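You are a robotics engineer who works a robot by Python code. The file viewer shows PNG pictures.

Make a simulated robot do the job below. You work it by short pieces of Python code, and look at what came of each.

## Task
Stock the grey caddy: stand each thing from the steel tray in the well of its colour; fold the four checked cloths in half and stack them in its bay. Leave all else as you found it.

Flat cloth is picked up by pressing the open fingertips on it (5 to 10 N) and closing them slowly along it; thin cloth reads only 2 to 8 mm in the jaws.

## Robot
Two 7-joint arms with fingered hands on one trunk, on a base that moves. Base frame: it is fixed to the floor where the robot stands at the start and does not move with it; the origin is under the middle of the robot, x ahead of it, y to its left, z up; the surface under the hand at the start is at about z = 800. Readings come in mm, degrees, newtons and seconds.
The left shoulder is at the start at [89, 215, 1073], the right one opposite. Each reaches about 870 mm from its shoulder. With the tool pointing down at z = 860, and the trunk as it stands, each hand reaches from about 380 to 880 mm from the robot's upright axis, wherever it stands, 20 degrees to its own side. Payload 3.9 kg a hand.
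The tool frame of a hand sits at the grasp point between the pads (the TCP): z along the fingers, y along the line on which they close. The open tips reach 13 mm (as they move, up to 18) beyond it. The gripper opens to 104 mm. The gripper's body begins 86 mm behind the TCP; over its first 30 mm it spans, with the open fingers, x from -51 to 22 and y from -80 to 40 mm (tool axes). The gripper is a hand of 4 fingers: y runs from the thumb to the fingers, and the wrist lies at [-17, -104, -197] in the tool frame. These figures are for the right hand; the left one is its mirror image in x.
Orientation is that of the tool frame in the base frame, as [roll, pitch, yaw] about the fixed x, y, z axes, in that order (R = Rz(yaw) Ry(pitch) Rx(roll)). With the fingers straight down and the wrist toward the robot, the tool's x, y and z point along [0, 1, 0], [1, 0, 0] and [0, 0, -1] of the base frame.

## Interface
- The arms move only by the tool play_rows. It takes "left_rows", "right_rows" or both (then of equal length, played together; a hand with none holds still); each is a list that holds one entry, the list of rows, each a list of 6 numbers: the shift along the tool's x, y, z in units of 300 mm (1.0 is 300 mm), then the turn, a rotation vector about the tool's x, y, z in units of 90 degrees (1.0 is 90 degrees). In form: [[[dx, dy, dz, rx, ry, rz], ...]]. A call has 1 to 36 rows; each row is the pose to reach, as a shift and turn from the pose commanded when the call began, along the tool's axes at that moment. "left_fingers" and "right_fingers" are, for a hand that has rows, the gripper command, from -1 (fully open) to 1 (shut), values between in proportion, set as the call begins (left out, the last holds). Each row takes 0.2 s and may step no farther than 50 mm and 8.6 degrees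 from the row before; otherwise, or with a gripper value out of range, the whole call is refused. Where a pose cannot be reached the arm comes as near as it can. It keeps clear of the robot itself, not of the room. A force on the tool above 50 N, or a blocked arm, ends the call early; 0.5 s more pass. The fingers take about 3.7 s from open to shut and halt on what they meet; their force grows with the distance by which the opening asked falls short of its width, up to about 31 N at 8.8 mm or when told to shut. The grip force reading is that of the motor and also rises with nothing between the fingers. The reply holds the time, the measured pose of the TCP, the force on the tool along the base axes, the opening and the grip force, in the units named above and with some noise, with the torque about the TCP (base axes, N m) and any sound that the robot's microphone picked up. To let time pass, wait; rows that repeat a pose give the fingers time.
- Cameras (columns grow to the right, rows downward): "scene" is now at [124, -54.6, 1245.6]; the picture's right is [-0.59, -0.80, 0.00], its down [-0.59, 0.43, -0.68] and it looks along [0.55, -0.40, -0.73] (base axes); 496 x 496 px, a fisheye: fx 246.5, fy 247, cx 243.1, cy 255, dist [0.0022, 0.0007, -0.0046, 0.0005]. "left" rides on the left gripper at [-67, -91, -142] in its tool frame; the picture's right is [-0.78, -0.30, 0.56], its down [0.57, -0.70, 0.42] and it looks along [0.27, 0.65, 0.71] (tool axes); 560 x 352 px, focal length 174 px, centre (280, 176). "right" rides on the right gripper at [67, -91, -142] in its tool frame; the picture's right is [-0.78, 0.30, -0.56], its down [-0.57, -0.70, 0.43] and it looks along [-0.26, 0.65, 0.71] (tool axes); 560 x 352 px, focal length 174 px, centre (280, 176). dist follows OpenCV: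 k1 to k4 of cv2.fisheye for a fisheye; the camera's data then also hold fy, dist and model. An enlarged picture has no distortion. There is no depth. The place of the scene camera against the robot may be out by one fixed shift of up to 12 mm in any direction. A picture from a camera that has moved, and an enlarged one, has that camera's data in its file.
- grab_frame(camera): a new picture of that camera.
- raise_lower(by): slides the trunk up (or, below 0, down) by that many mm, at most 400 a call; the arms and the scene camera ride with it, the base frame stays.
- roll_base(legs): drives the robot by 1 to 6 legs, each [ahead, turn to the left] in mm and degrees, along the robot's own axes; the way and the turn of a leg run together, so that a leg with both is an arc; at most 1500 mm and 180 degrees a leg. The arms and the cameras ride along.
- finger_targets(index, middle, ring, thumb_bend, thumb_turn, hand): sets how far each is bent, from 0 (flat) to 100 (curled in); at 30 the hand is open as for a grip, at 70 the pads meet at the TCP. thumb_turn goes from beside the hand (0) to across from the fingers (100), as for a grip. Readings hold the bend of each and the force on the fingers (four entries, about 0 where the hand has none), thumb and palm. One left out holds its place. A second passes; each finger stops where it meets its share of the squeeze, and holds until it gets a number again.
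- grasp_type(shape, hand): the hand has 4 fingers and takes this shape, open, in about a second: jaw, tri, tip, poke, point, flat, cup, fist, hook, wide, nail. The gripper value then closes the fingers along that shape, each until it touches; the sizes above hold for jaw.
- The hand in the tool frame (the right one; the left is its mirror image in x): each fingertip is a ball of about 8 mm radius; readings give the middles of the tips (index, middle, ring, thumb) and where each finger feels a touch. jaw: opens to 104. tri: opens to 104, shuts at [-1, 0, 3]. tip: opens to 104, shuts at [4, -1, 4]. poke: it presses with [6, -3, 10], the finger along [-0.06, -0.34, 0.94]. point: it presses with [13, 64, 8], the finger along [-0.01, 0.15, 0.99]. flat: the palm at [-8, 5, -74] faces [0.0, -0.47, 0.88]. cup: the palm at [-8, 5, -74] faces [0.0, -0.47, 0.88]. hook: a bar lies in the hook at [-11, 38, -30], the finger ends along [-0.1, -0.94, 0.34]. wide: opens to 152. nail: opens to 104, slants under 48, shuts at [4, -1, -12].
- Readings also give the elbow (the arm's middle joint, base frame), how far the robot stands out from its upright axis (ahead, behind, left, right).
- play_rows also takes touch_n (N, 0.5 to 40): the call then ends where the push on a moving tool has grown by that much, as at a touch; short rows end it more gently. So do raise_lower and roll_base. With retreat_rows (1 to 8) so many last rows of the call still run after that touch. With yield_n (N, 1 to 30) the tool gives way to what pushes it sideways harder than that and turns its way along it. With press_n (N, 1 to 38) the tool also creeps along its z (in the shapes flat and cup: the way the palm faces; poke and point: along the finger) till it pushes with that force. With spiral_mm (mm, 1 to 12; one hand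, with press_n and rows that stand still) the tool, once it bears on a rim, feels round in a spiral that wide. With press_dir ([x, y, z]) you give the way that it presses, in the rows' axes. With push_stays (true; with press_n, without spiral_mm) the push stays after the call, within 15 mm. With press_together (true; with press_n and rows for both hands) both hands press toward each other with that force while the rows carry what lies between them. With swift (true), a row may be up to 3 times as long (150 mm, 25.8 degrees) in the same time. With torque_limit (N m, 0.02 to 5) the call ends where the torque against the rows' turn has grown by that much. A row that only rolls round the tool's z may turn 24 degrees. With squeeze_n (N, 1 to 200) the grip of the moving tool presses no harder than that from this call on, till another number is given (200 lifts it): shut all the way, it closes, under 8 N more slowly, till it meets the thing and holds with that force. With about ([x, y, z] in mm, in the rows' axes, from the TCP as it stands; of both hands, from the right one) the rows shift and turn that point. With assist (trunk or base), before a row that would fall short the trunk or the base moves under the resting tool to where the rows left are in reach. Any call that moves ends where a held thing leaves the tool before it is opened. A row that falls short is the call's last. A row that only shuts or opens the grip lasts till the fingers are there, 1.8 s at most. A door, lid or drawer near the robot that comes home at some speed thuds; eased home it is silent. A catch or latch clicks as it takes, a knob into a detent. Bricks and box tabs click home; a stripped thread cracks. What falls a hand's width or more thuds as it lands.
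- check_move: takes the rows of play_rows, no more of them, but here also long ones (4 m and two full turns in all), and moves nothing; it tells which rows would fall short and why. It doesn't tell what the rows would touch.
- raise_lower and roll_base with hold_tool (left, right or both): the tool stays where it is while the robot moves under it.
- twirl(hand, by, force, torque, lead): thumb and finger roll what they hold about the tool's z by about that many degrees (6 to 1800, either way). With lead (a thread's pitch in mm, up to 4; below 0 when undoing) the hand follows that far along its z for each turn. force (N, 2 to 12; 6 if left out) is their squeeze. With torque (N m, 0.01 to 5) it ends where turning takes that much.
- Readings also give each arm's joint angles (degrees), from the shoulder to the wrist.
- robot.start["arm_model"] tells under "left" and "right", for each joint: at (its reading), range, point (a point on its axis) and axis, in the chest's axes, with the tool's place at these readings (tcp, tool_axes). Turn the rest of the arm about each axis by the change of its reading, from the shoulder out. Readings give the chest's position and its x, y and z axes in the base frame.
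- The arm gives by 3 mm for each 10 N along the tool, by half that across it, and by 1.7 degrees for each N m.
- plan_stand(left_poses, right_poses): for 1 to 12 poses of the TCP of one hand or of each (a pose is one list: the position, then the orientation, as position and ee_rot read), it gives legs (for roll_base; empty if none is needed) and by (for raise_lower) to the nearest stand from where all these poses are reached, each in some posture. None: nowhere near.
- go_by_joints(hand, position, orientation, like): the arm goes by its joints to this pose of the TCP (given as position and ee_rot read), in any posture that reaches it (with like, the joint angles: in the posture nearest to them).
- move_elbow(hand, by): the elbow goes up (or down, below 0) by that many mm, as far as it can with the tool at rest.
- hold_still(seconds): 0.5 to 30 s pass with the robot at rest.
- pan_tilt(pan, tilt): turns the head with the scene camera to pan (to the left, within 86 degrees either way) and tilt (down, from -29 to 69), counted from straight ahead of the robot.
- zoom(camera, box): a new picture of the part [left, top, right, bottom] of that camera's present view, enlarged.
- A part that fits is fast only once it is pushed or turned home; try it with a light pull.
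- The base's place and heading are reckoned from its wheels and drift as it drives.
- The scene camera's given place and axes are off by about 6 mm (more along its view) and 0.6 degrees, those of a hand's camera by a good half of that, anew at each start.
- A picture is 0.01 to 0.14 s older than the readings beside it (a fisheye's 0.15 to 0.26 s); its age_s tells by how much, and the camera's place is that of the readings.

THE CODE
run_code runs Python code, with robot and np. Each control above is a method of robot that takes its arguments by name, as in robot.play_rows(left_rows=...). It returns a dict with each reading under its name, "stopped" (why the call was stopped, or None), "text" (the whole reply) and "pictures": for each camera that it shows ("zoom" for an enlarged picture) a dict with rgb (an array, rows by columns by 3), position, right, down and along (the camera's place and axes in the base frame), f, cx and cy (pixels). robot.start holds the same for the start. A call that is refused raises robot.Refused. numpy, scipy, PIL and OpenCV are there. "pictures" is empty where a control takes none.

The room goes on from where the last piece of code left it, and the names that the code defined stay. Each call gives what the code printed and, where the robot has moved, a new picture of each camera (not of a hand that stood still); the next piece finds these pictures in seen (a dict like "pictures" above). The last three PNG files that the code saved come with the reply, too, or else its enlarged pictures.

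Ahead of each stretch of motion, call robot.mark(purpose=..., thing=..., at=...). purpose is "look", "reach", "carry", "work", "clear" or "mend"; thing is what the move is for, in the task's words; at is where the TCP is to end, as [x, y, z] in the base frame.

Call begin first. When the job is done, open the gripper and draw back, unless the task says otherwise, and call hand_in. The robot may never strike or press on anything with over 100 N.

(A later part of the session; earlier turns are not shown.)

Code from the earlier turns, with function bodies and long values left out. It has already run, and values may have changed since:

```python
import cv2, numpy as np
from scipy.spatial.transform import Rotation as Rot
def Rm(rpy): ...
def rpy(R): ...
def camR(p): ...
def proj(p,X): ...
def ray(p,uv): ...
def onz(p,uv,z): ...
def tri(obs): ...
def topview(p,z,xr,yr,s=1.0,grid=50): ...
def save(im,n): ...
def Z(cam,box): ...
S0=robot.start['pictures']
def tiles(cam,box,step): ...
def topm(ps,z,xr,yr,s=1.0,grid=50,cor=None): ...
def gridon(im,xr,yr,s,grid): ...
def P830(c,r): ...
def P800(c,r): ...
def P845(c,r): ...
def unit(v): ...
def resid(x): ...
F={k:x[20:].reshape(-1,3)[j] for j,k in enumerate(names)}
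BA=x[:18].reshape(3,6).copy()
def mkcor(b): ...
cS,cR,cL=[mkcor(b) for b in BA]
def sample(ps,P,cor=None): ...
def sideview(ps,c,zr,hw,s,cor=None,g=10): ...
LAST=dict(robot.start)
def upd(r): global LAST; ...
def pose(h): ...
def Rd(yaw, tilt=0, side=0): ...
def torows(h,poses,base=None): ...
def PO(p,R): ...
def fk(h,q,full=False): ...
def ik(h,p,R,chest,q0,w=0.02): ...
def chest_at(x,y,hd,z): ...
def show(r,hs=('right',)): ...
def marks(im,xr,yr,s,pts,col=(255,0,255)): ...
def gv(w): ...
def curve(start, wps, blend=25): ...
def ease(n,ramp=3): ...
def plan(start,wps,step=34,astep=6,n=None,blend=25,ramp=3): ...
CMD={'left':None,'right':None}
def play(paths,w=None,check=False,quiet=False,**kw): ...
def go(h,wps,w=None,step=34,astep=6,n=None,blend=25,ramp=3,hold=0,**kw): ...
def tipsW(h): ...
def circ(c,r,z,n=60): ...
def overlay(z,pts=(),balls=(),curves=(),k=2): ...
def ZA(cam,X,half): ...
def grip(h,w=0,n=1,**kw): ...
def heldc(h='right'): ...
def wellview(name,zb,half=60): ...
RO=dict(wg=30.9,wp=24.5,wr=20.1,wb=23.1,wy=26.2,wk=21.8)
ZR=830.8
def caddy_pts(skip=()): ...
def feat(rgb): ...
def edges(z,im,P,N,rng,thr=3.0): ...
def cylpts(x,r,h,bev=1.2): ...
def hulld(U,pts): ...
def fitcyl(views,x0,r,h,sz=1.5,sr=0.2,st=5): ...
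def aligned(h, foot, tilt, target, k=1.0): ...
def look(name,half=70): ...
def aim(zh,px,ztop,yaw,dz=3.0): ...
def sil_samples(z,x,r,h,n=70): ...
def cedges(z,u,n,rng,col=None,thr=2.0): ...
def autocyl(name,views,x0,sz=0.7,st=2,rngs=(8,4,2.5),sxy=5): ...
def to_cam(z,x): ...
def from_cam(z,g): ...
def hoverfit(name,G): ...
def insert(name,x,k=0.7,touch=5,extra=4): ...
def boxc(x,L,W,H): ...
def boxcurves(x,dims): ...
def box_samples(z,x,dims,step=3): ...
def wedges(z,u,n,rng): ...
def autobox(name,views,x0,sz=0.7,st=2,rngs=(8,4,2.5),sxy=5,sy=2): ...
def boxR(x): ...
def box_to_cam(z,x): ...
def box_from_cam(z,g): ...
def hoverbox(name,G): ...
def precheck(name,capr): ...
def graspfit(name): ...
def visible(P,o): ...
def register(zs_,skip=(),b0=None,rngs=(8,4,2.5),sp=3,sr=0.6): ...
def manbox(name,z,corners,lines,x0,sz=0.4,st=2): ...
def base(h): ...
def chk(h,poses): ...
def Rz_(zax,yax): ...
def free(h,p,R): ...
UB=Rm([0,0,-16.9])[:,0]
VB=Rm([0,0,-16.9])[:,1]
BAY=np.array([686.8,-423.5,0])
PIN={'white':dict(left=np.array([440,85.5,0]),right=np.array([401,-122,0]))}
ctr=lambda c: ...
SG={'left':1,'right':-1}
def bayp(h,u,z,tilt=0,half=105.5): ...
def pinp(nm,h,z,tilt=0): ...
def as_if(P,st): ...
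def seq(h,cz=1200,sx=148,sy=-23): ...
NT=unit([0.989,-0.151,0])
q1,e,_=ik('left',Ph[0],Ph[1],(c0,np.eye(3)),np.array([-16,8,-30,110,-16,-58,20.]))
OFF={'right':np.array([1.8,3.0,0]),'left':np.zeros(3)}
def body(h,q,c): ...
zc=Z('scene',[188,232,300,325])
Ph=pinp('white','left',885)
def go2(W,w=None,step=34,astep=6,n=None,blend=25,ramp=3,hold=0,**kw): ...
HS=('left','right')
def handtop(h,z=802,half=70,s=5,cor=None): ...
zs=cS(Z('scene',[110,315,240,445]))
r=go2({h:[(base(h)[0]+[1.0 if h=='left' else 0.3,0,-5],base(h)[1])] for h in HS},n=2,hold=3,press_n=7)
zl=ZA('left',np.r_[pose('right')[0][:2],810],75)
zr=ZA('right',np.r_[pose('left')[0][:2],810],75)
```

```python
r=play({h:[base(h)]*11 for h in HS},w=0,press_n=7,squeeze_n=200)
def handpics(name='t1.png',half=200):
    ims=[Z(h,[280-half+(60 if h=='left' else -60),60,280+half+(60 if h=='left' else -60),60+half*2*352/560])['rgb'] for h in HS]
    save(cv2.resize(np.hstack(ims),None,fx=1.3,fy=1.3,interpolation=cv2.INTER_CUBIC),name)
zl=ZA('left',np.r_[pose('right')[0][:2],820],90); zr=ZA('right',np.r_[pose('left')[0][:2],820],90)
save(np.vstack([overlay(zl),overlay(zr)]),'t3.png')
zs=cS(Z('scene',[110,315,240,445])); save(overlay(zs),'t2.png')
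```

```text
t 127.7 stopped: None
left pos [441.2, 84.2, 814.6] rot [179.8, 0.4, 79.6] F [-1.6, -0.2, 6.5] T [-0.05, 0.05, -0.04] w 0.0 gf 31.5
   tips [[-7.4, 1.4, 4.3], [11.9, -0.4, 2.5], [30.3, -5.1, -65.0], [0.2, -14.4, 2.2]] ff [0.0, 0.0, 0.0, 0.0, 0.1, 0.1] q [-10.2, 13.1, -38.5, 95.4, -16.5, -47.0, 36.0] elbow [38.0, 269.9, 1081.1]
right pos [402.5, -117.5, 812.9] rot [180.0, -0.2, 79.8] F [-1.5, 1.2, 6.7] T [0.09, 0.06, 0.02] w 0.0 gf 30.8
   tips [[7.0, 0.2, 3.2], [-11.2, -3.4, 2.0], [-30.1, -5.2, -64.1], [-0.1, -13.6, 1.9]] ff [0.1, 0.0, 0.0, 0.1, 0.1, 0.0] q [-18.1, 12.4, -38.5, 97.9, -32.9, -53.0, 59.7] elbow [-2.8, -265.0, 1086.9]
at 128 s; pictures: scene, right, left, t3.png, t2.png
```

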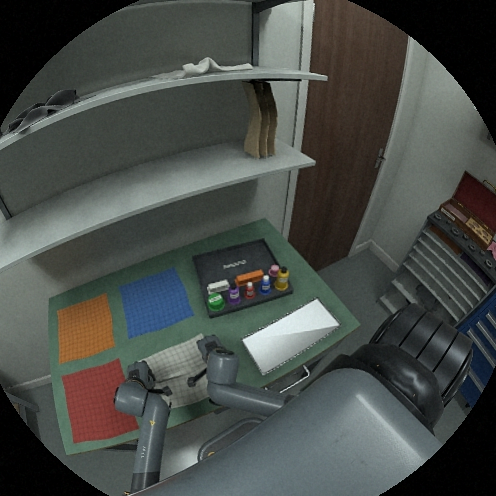

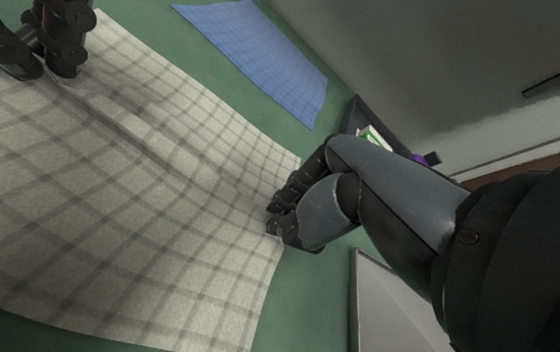

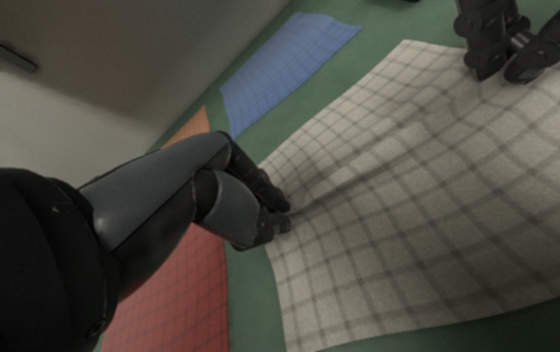

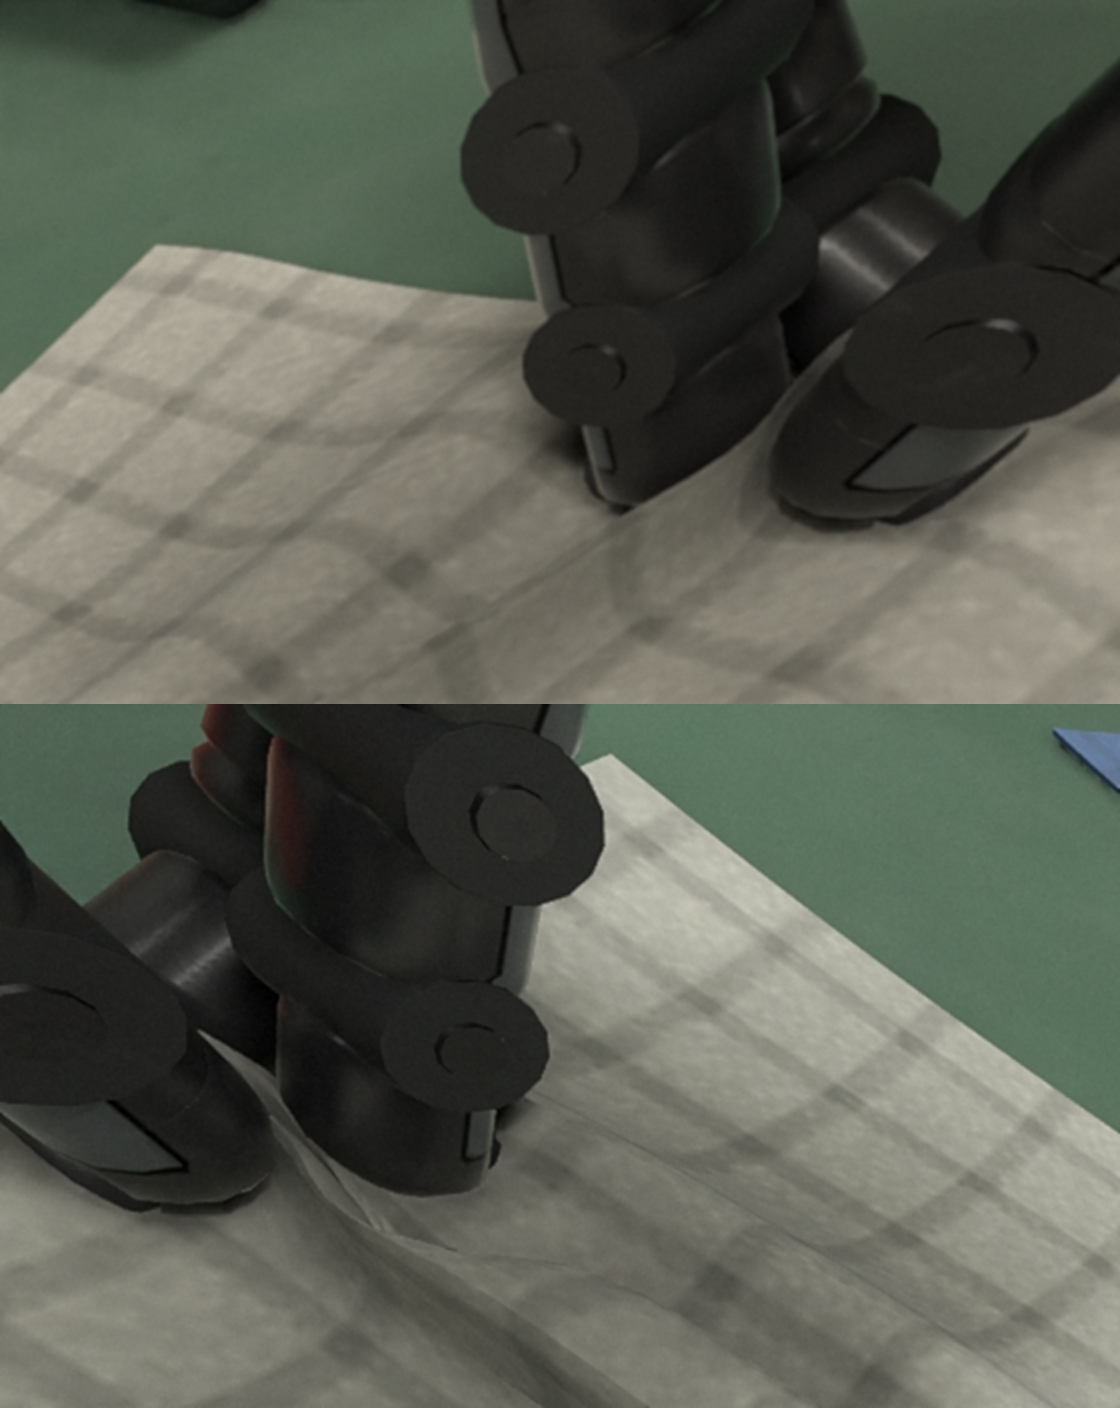

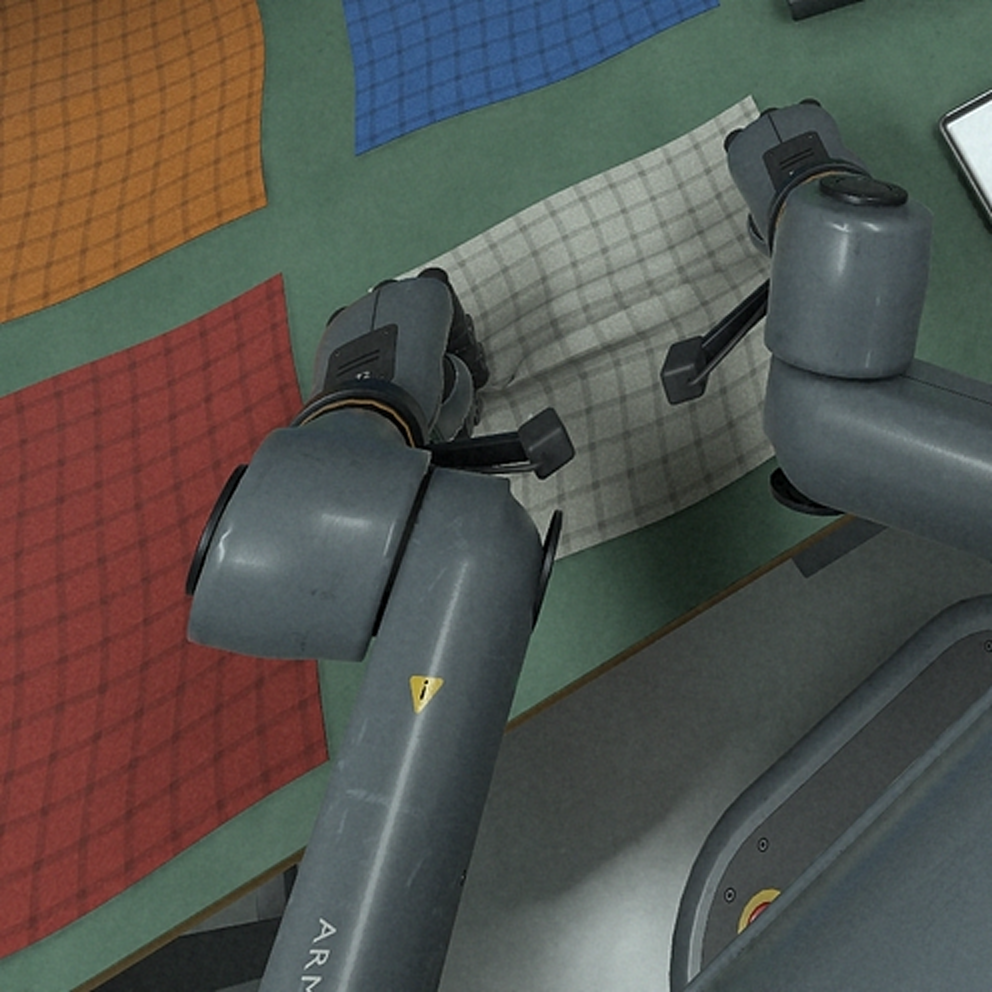

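```python
robot.mark(purpose='work',thing='white cloth',at=[403,-118,965])
r=go2({h:[(pose(h)[0]*[1,1,0]+[0,0,965],Rd(-10.3))] for h in HS},step=18,ramp=4)
zs=cS(Z('scene',[100,305,240,445])); save(overlay(zs),'t2.png')
handpics()
```

```text
t 130.7 stopped: None
left pos [441.4, 84.5, 960.6] rot [-179.8, -0.3, 79.7] F [0.0, -0.3, -0.4] T [-0.02, -0.01, -0.01] w 0.0 gf 30.2
   tips [[-6.4, 1.7, 4.7], [11.9, -0.4, 2.5], [30.3, -5.1, -65.0], [0.2, -14.4, 2.2]] ff [0.1, 0.1, 0.0, 0.1, 0.0, 0.1] q [-9.3, 14.3, -37.7, 120.9, -11.5, -72.4, 28.5] elbow [42.9, 277.0, 1081.0]
right pos [402.2, -118.5, 961.3] rot [-179.9, 0.0, 79.7] F [-0.1, 0.1, -0.5] T [0.05, -0.06, 0.02] w 0.0 gf 31.1
   tips [[7.0, 0.2, 3.2], [-11.2, -3.4, 2.0], [-30.1, -5.2, -64.1], [-0.1, -13.6, 1.9]] ff [0.0, 0.0, 0.0, 0.1, 0.1, 0.0] q [-18.9, 12.1, -39.3, 124.5, -27.9, -76.1, 45.5] elbow [-7.9, -262.1, 1087.1]
at 131 s; pictures: scene, right, left, t2.png, t1.png
```

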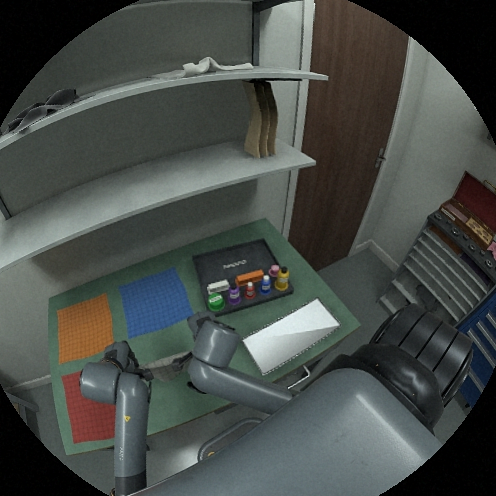

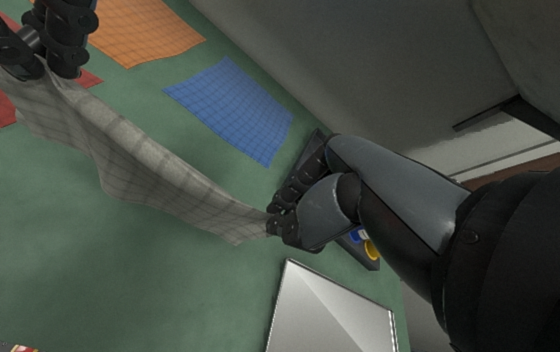

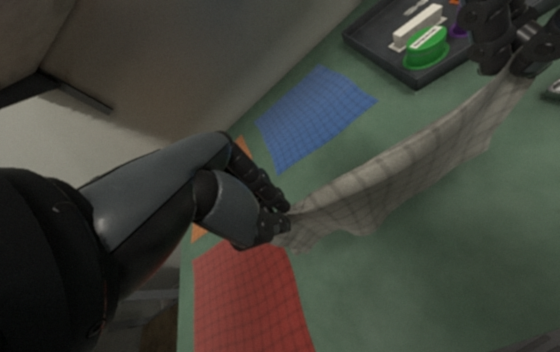

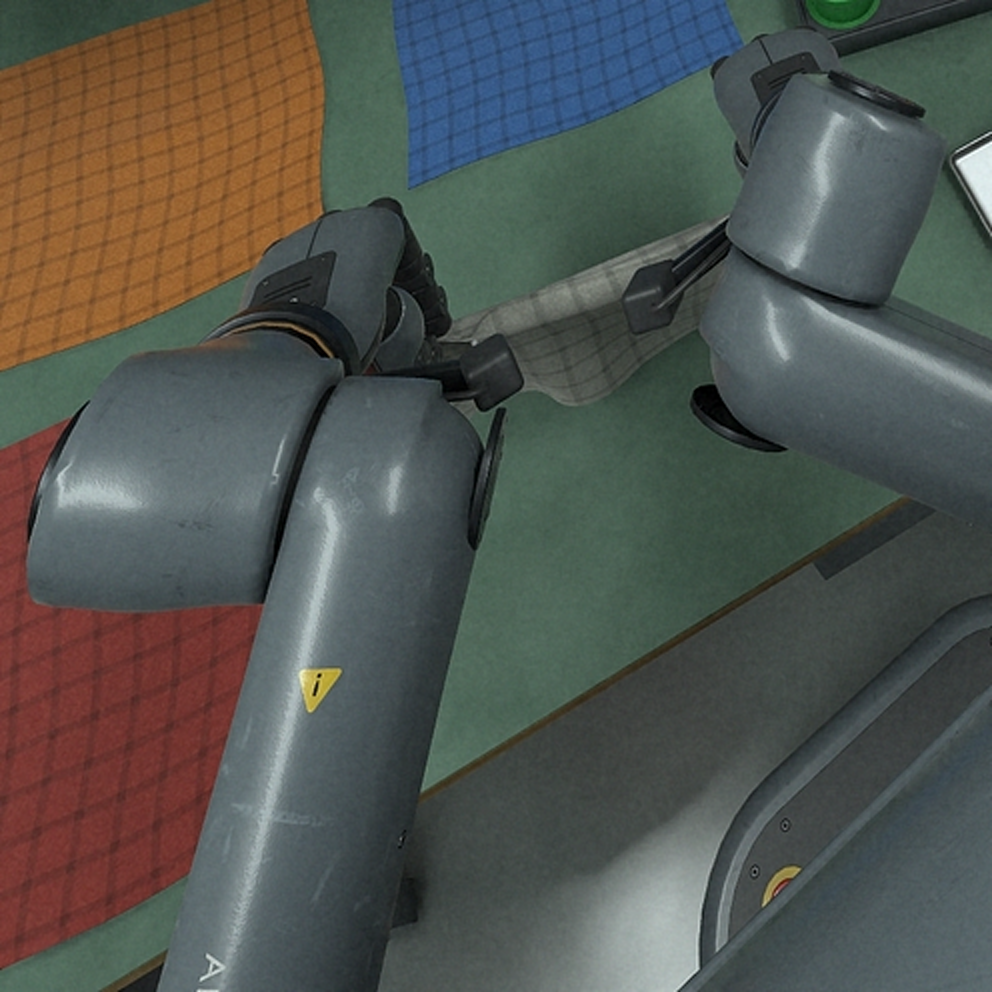

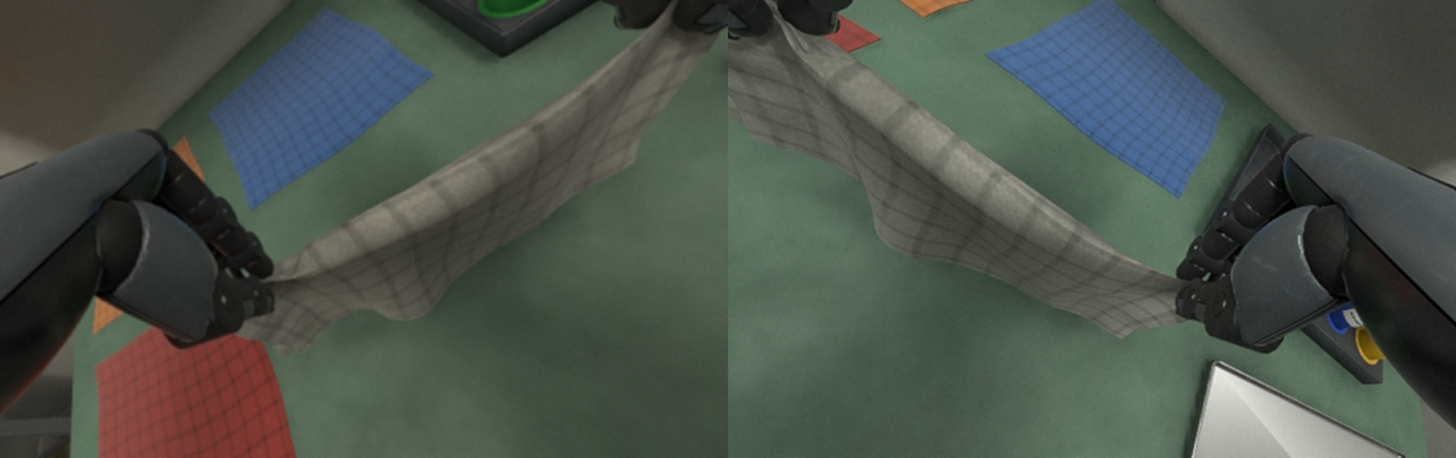

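```python
zl=Z('left',[260,40,540,270]); zr=Z('right',[0,40,300,270])
save(overlay(zl),'t1.png'); save(overlay(zr),'t2.png')
```

```text
at 134 s; pictures: t1.png, t2.png
```

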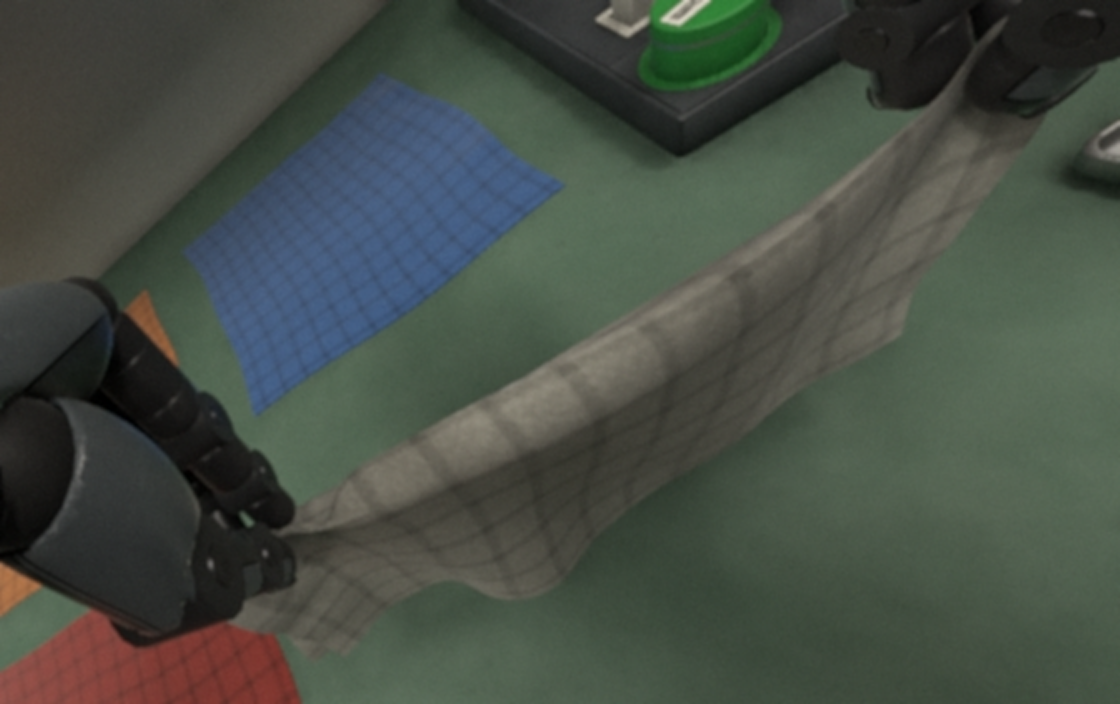

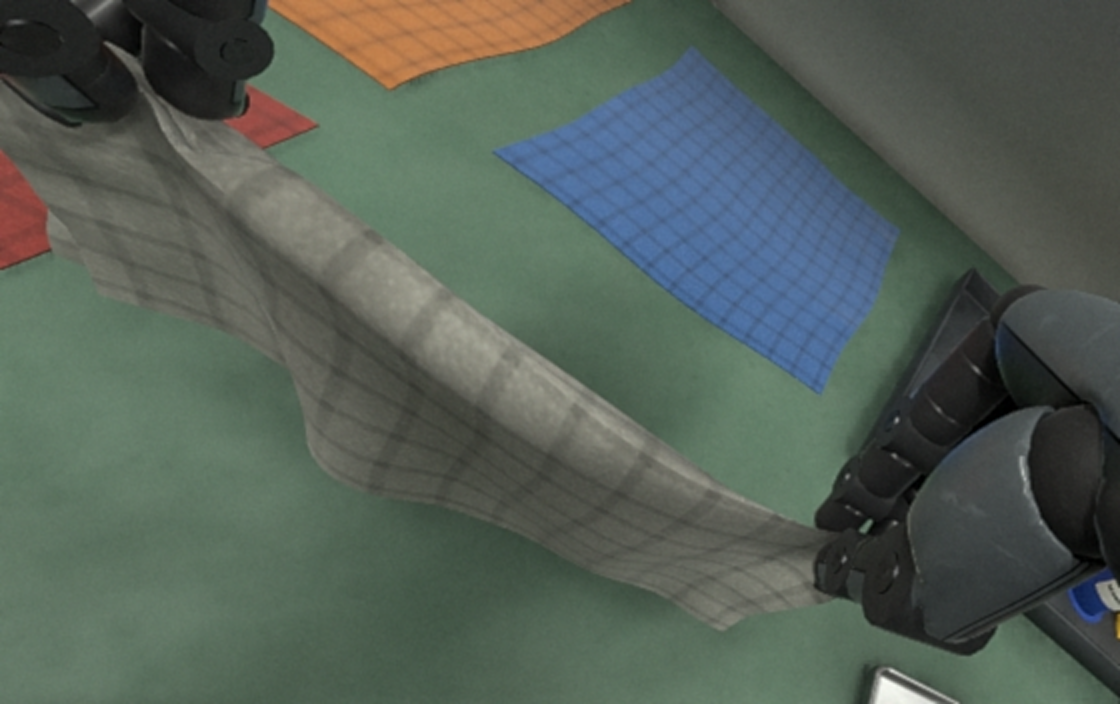

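```python
H2=lambda p:(p[0]/2,p[1]/2)
print('NR corner',tri([(zl,H2((902,337))),(zr,H2((722,630)))]))
print('NL corner',tri([(zl,H2((347,655))),(zr,H2((97,293)))]))
print('bulge',tri([(zl,H2((520,599))),(zr,H2((335,477)))]))
print('top',tri([(zl,H2((640,326))),(zr,H2((578,403)))]))
print('blue NR',tri([(zl,H2((565,185))),(zr,H2((821,393)))]),F['cbNR'])
for st in [(200,-54,-30,1240),(200,-54,-33,1240),(215,-62,-30,1260)]:
    for h in HS:
        L=[(bayp(h,-75,1060,5),st),(bayp(h,-62,940,0),st),(bayp(h,10,890,-10),st),(bayp(h,52,835,-20),st),(bayp(h,30,900,0),st)]
        print(st,h,chk(h,[as_if(P,s) for P,s in L])[:200])
        for P,s in L:
            q,e,er=ik(h,P[0],P[1],chest_at(*s),np.array([0,15,-5,90,0,-55,15.])); c,Rc=chest_at(*s); pts=fk(h,q,True)[2]@Rc.T+c
            if st[2]==-30 and st[0]==200: print('   ',np.round(P[0]),np.round(q),round(e,1),'elbow',np.round(pts[3]),'wrist',np.round(pts[5]),'n',round(pts[5]@NT))
```

```text
NR corner (array([ 388.37, -126.63,  838.68]), [2.9, 2.9])
NL corner (array([424.98, 118.78, 857.33]), [2.8, 2.8])
bulge (array([405.2 ,  44.26, 819.68]), [4.1, 4.1])
top (array([400.87, -28.07, 966.39]), [2.2, 2.2])
blue NR (array([ 586.06, -164.18,  797.52]), [3.4, 3.4]) [ 577.86 -166.75  801.39]
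(200, -54, -30, 1240) left every row is in reach
    [ 646. -301. 1060.] [  21.  -18.  -33.  111.  -37. -106.   35.] 0.0 elbow [414. -48. 994.] wrist [ 535. -250. 1247.] n 566
    [ 658. -305.  940.] [ 11. -14. -33. 103. -33. -92.  41.] 0.0 elbow [390.  -9. 972.] wrist [ 563. -258. 1136.] n 596
    [ 727. -325.  890.] [ 26. -12. -20.  83. -19. -89.  40.] 0.0 elbow [455. -37. 996.] wrist [ 666. -289. 1102.] n 702
    [ 767. -338.  835.] [ 39.  -8. -14.  60.  -5. -84.  41.] 0.0 elbow [ 508.  -58. 1033.] wrist [ 742. -313. 1055.] n 781
    [ 746. -331.  900.] [ 23. -11. -22.  85. -25. -82.  42.] 0.0 elbow [448. -27. 989.] wrist [ 651. -285. 1096.] n 687
(200, -54, -30, 1240) right every row is in reach
    [ 584. -503. 1060.] [  21.   16.   -6.  125.   18. -100.   11.] 0.0 elbow [ 237. -409.  991.] wrist [ 464. -483. 1247.] n 531
    [ 597. -506.  940.] [ 13.  14. -11. 114.  14. -86.   8.] 0.0 elbow [ 204. -383.  972.] wrist [ 492. -492. 1137.] n 561
    [ 666. -527.  890.] [ 29.  10. -11.  86.  14. -84.   6.] 0.0 elbow [ 286. -395. 1005.] wrist [ 595. -523. 1102.] n 667
    [ 706. -540.  835.] [ 45.   7. -11.  53.  16. -77.   4.] 0.0 elbow [ 355. -399. 1059.] wrist [ 671. -547. 1055.] n 746
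    [ 685. -533.  900.] [ 26.  11. -11.  89.  13. -74.   7.] 0.0 elbow [ 271. -392.  997.] wrist [ 580. -519. 1097.] n 652
(200, -54, -33, 1240) left every row is in reach
(200, -54, -33, 1240) right every row is in reach
(215, -62, -30, 1260) left every row is in reach
(215, -62, -30, 1260) right every row is in reach
at 139 s; pictures: scene
```

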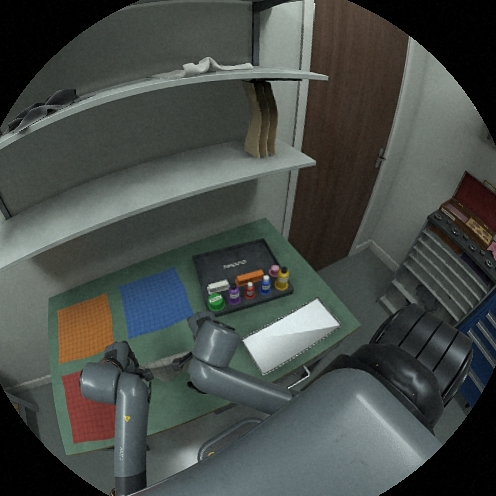

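```python
ST=(200,-54,-30,1365)
for h in HS:
    L=[(bayp(h,-125,1075,0),ST),(bayp(h,-62,990,0),ST),(bayp(h,-62,940,0),ST),(bayp(h,10,890,0),ST),(bayp(h,60,835,0),ST),(bayp(h,30,900,0),ST)]
    print(h,chk(h,[as_if(P,s) for P,s in L])[:200], as_if(*L[0])[0], rpy(as_if(*L[0])[1]))
    for P,s in L:
        q,e,er=ik(h,P[0],P[1],chest_at(*s),np.array([0,15,-5,90,0,-55,15.])); c,Rc=chest_at(*s); pts=fk(h,q,True)[2]@Rc.T+c
        print('   ',np.round(P[0]),np.round(q),round(e,1),'elbow',np.round(pts[3]),'wrist',np.round(pts[5]),'n',round(pts[5]@NT))
print(np.linalg.norm((pose('left')[0]-pose('right')[0])))
```

```text
left every row is in reach [ 460.74   -2.07 1075.35] [-179.99   -0.    103.1 ]
    [ 598. -286. 1075.] [  2. -14. -43. 112. -39. -96.  42.] 0.0 elbow [ 354.   12. 1090.] wrist [ 503. -240. 1271.] n 533
    [ 658. -305.  990.] [  5. -12. -34.  96. -34. -81.  45.] 0.0 elbow [ 373.   13. 1089.] wrist [ 563. -258. 1186.] n 596
    [ 658. -305.  940.] [  3. -12. -33.  90. -35. -73.  49.] 0.0 elbow [ 368.   21. 1086.] wrist [ 563. -258. 1136.] n 596
    [ 727. -325.  890.] [ 16. -10. -25.  70. -31. -63.  52.] 0.0 elbow [ 422.   -5. 1099.] wrist [ 632. -279. 1086.] n 667
    [ 775. -340.  835.] [ 29.  -8. -24.  46. -27. -50.  61.] 0.0 elbow [ 474.  -33. 1126.] wrist [ 680. -294. 1031.] n 716
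    [ 746. -331.  900.] [ 19. -10. -23.  68. -29. -63.  51.] 0.0 elbow [ 438.  -14. 1106.] wrist [ 651. -285. 1096.] n 687
right every row is in reach [ 508.57 -207.58 1075.35] [-179.99   -0.    103.1 ]
    [ 537. -488. 1075.] [  3.  16. -11. 128.  14. -89.   9.] 0.0 elbow [ 153. -371. 1088.] wrist [ 432. -474. 1272.] n 498
    [ 597. -506.  990.] [  8.  13. -13. 107.  11. -74.   7.] 0.0 elbow [ 181. -367. 1089.] wrist [ 492. -492. 1187.] n 561
    [ 597. -506.  940.] [  6.  13. -15. 101.  10. -66.   6.] 0.0 elbow [ 174. -359. 1086.] wrist [ 492. -492. 1137.] n 561
    [ 666. -527.  890.] [ 19.   9. -14.  76.  10. -55.   5.] 0.0 elbow [ 243. -370. 1103.] wrist [ 561. -513. 1087.] n 632
    [ 714. -542.  835.] [ 33.   6. -14.  46.  13. -39.   3.] 0.0 elbow [ 312. -378. 1139.] wrist [ 609. -528. 1032.] n 681
    [ 685. -533.  900.] [ 23.   8. -14.  72.  11. -55.   5.] 0.0 elbow [ 262. -376. 1112.] wrist [ 580. -519. 1097.] n 652
206.75137242591643
at 140 s; pictures: scene
```

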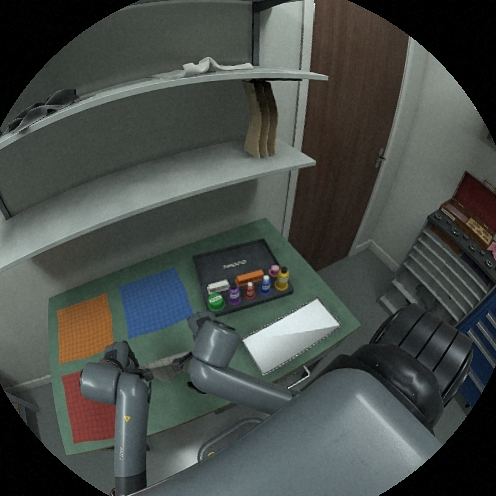

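```python
def pairstate():
    pl,pr=base('left')[0],base('right')[0]; d=pl-pr; yaw=np.degrees(np.arctan2(-d[0],d[1]))
    return (pl+pr)/2,yaw,np.linalg.norm(d[:2])/2
def pair(wps,half=None,step=30,astep=4,blend=25,ramp=3,n=None,hold=0,w=None,**kw):
    # way points: (middle, yaw[, tilt[, blend]]); both hands ride on one rigid bar
    m,yaw,h0=pairstate(); half=h0 if half is None else half
    Rs={h:base(h)[1] for h in HS}; R0=Rot.from_matrix(np.array([Rs['left'],Rs['right']])).mean().as_matrix()
    W=[(np.array(v[0],float),Rd(v[1],v[2] if len(v)>2 else 0))+tuple(v[3:4]) for v in wps]
    ps=plan((m,R0),W,step,astep,n,blend,ramp); out={}
    for h in HS:
        e=base(h)[0]-(m+SG[h]*half*R0[:,0]); er=Rot.from_matrix(Rs[h]@R0.T).as_rotvec(); N=len(ps); L=[]
        for i,(p,R) in enumerate(ps):
            k=max(0,1-(i+1)/min(N,6)); L.append((p+SG[h]*half*R[:,0]+k*e,Rot.from_rotvec(k*er).as_matrix()@R))
        out[h]=L+[L[-1]]*hold
    return play(out,w,**kw)
print(pairstate())
robot.mark(purpose='carry',thing='white cloth',at=[537,-488,1075])
m=pairstate()[0]
r=pair([(m+[5,-5,95],-6,0,50),([484.7,-104.8,1078],13.1)],half=104,quiet=True); show(r,HS)
r=upd(robot.roll_base(legs=[[210,-30]])); CMD={'left':None,'right':None}; print(r['text'])
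```

```text
(array([421.8 , -17.  , 960.95]), np.float64(-10.929488002180378), np.float64(103.37509371217034))
t 142.3 stopped: None
left pos [461.1, -4.7, 1077.4] rot [180.0, -0.2, 103.1] F [0.2, -0.7, 0.0] T [-0.06, -0.01, -0.03] w 0.0 gf 31.2
   tips [[-6.4, 1.7, 4.7], [11.9, -0.4, 2.5], [30.3, -5.1, -65.0], [0.7, -13.5, 2.6]] ff [0.1, 0.1, 0.0, 0.0, 0.0, 0.0] q [17.1, 5.2, -50.5, 115.8, -19.0, -106.9, 61.0] elbow [175.8, 221.1, 1093.2]
right pos [508.7, -205.8, 1078.7] rot [-179.9, 0.5, 103.1] F [-0.4, 0.9, -0.4] T [0.05, -0.02, -0.01] w 0.0 gf 31.0
   tips [[7.0, 0.2, 3.2], [-11.2, -3.4, 2.0], [-30.1, -5.2, -64.1], [-0.1, -13.6, 1.9]] ff [0.0, 0.0, 0.0, 0.0, 0.1, 0.0] q [4.2, 19.0, -12.0, 128.0, 15.4, -89.5, 11.2] elbow [122.0, -311.0, 1091.9]
time_s: 144.8
left_position: [598.0, -288.3, 1077.6]
left_ee_rot: [-180.0, -0.2, 73.2]
left_ft_force: [-0.4, -1.5, 0.3]
left_ft_torque: [-0.02, 0.03, 0.02]
left_grip_width: 0.0
left_finger_force: 30.8
left_shape: tri
left_bend: [71.0, 72.0, 100.0, 65.0, 100.0]
left_finger forces: [0.0, 0.1, 0.0, 0.0, 0.0, 0.0]
left_fingertips: [[-6.4, 1.7, 4.7], [11.9, -0.4, 2.5], [30.3, -5.1, -65.0], [0.7, -13.5, 2.6]]
left_joint angles: [17.1, 5.1, -50.4, 115.8, -18.9, -106.9, 61.0]
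left_elbow: [463.1, 49.1, 1092.9]
right_position: [538.4, -485.8, 1078.5]
right_ee_rot: [-179.9, 0.4, 73.2]
right_ft_force: [0.0, 1.4, -0.4]
right_ft_torque: [0.05, -0.08, 0.03]
right_grip_width: 0.0
right_finger_force: 31.7
right_shape: tri
right_bend: [71.0, 73.0, 100.0, 65.0, 100.0]
right_finger forces: [0.1, 0.0, 0.0, 0.0, 0.0, 0.0]
right_fingertips: [[7.0, 0.2, 3.2], [-11.2, -3.4, 2.0], [-30.1, -5.2, -64.1], [-0.1, -13.6, 1.9]]
right_joint angles: [4.0, 19.0, -12.0, 128.1, 15.4, -89.5, 11.2]
right_elbow: [150.1, -384.2, 1092.2]
trunk travel left (down, up): [-818.0, 122.0]
robot x, y, heading: [199.7, -52.7, -30.1]
stands out: [560.0, 240.0, 300.0, 380.0]
chest position: [200.2, -54.2, 1364.8]
chest axes: [[0.8669, -0.4985, 0.0002], [0.4985, 0.8669, 0.0], [-0.0001, 0.0001, 1.0]]
head pan, tilt: [-36.4, 47.1]
at 145 s; pictures: scene, right, left
```

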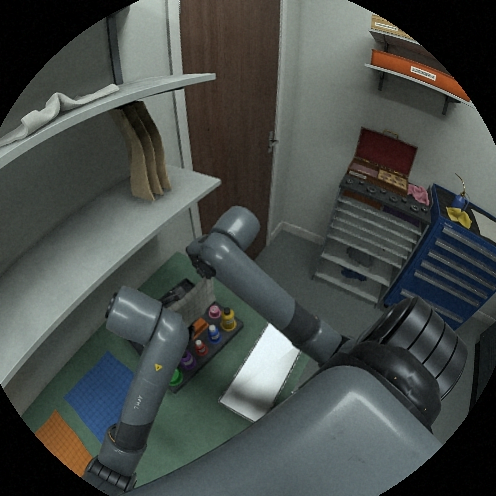

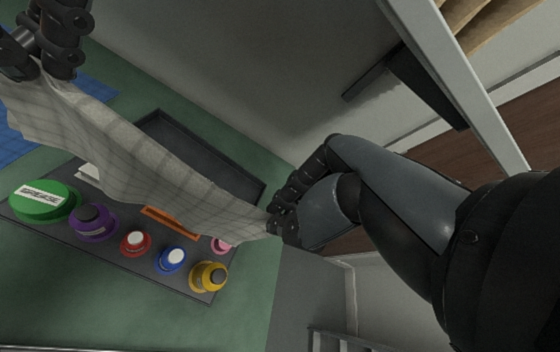

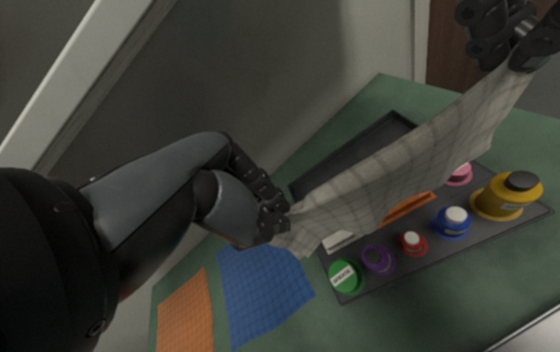

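```python
robot.mark(purpose='look',thing='bay of the caddy',at=[537,-488,1075])
r=upd(robot.pan_tilt(pan=0,tilt=56))
C0=camR(S0['scene']); rv_cam=C0@BA[0,3:]
def cS2(p):
    Rb=Rm([0,0,LAST['robot x, y, heading'][2]]); return mkcor(np.r_[Rb@BA[0,:3],camR(p).T@rv_cam])(p)
BAYC=np.array([[656,-246,830],[562,-553,830],[717,-600,830],[812,-295,830],[656,-246,830.]])
def caddy_overlay(z,k=2,T=lambda P:P):
    cv=[T(BAYC)]+[T(circ(F[k_][:2],RO[k_],ZR)) for k_ in RO]
    return overlay(z,curves=cv,k=k)
zs=cS2(ZA('scene',[620,-400,830],75)); zr=cR(ZA('right',[570,-390,830],150)); zl=ZA('left',[590,-400,830],150)
save(caddy_overlay(zs),'t1.png'); save(caddy_overlay(zr),'t2.png'); save(caddy_overlay(zl),'t3.png')
```

```text
at 146 s; pictures: scene, t1.png, t2.png, t3.png
```

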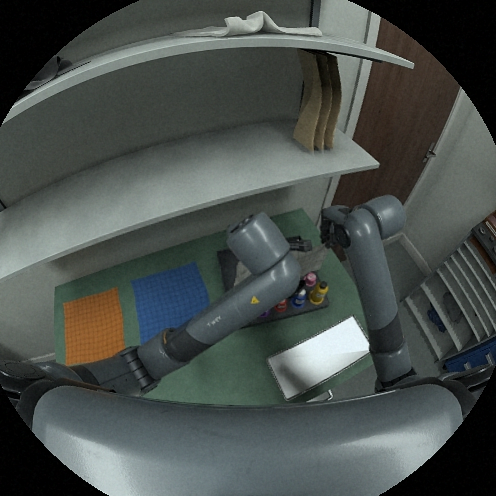

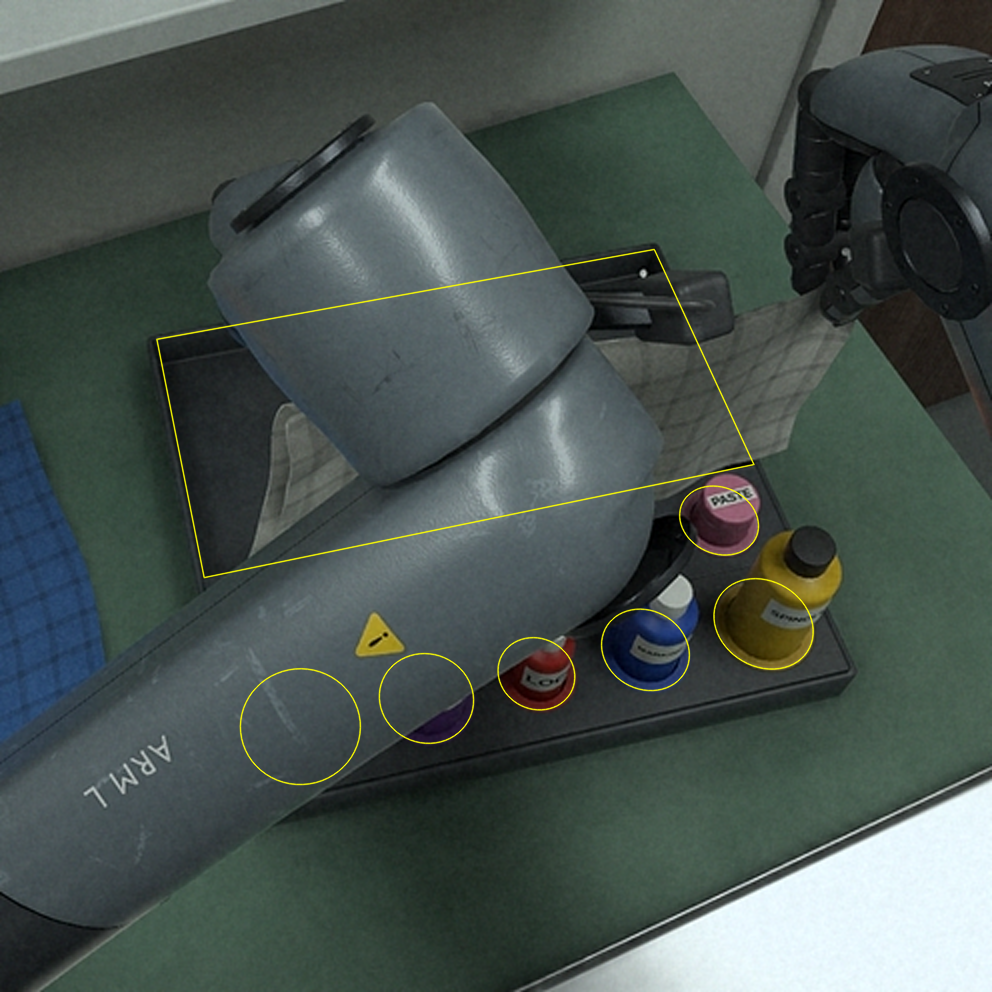

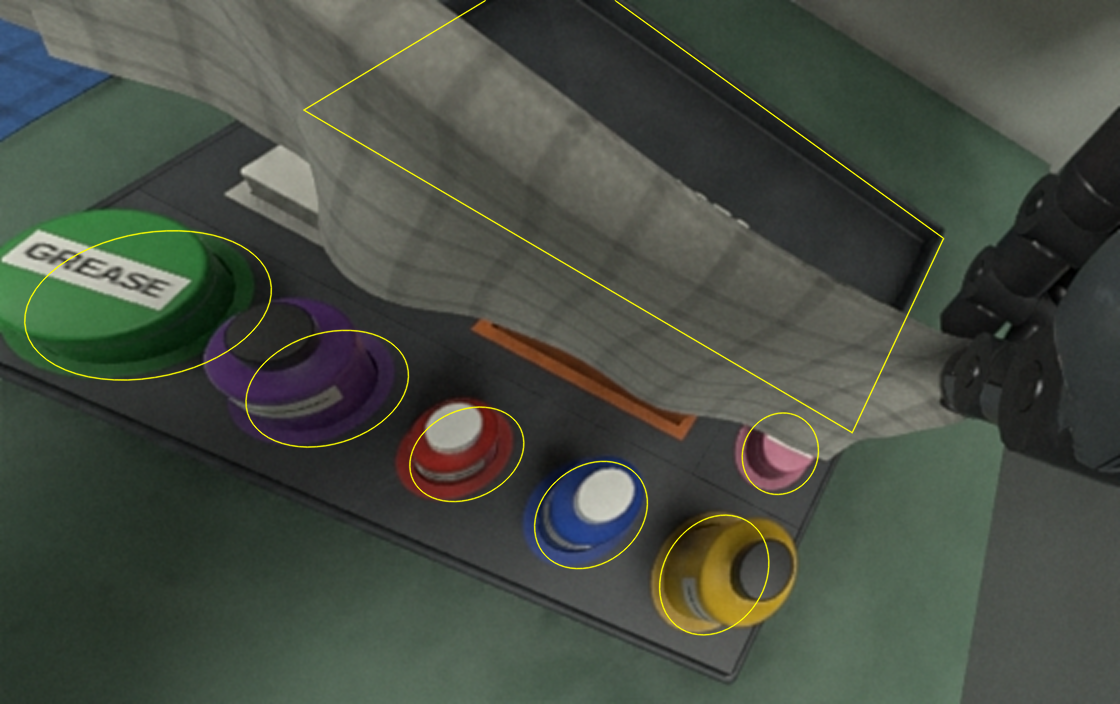

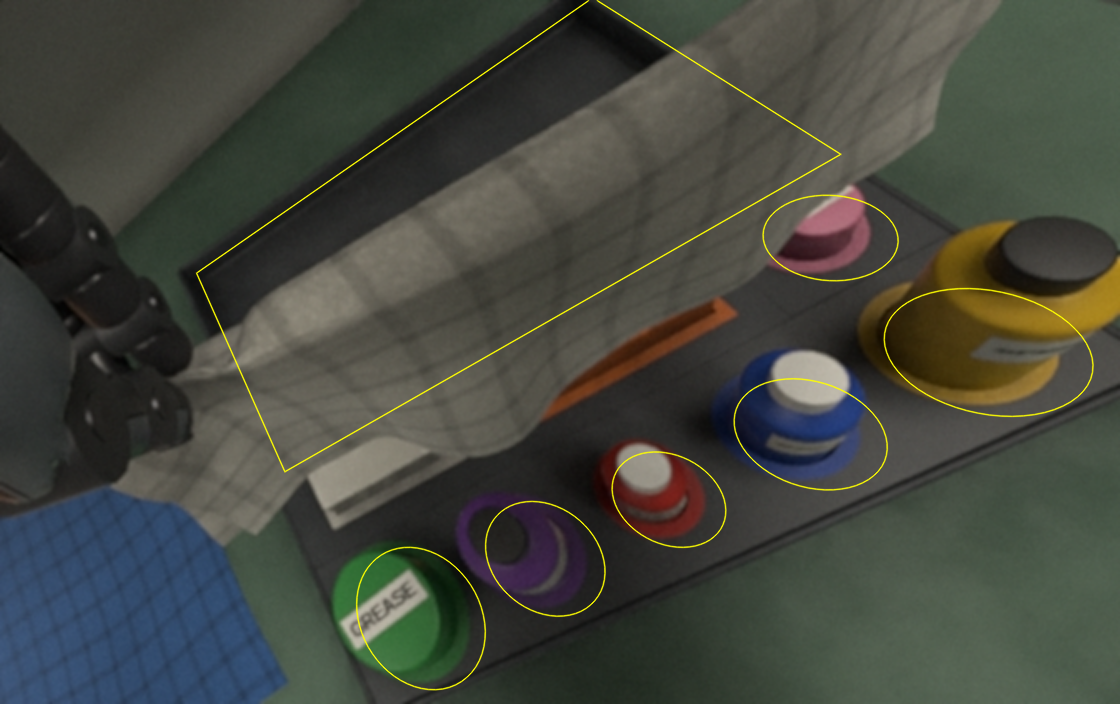

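```python
BOFF=np.array([0,5.0])
def bm(u,z,v=0): return BAY+(u+BOFF[0])*UB+(v+BOFF[1])*VB+[0,0,z]
robot.mark(purpose='carry',thing='white cloth',at=[float(v) for v in bm(54,838)-104*VB])
r=pair([(bm(-76,1020),-16.9,0,30),(bm(-70,944),-16.9,0,18),(bm(-25,921),-16.9)],half=103.5,step=16,ramp=3)
def baypics():
    zs=cS2(ZA('scene',[680,-420,830],55)); save(caddy_overlay(zs),'t1.png')
    save(overlay(Z('left',[240,0,560,290])),'t2.png'); save(overlay(Z('right',[0,0,320,290])),'t3.png')
baypics()
```

```text
t 149.7 stopped: None
left pos [694.5, -312.8, 921.1] rot [-180.0, -0.2, 73.2] F [-0.5, -1.8, -0.3] T [-0.1, 0.0, 0.0] w 0.0 gf 31.0
   tips [[-7.0, 0.3, 4.3], [11.9, -0.4, 2.5], [30.3, -5.1, -65.0], [0.7, -13.5, 2.6]] ff [0.0, 0.1, 0.0, 0.0, 0.0, 0.1] q [22.7, 13.6, -51.8, 87.6, -9.1, -77.5, 72.4] elbow [507.9, 68.2, 1109.1]
right pos [633.9, -509.7, 920.7] rot [-179.8, -0.1, 73.2] F [0.6, 2.0, -0.4] T [0.03, -0.03, 0.0] w 0.0 gf 31.6
   tips [[7.0, 0.2, 3.2], [-11.2, -3.4, 2.0], [-30.1, -5.2, -64.1], [-0.1, -13.6, 1.9]] ff [0.0, 0.1, 0.0, 0.0, 0.1, 0.0] q [12.3, 14.2, -18.5, 90.9, 11.7, -61.1, 10.0] elbow [202.1, -378.9, 1095.2]
at 151 s; pictures: scene, right, left, t1.png, t2.png, t3.png
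```

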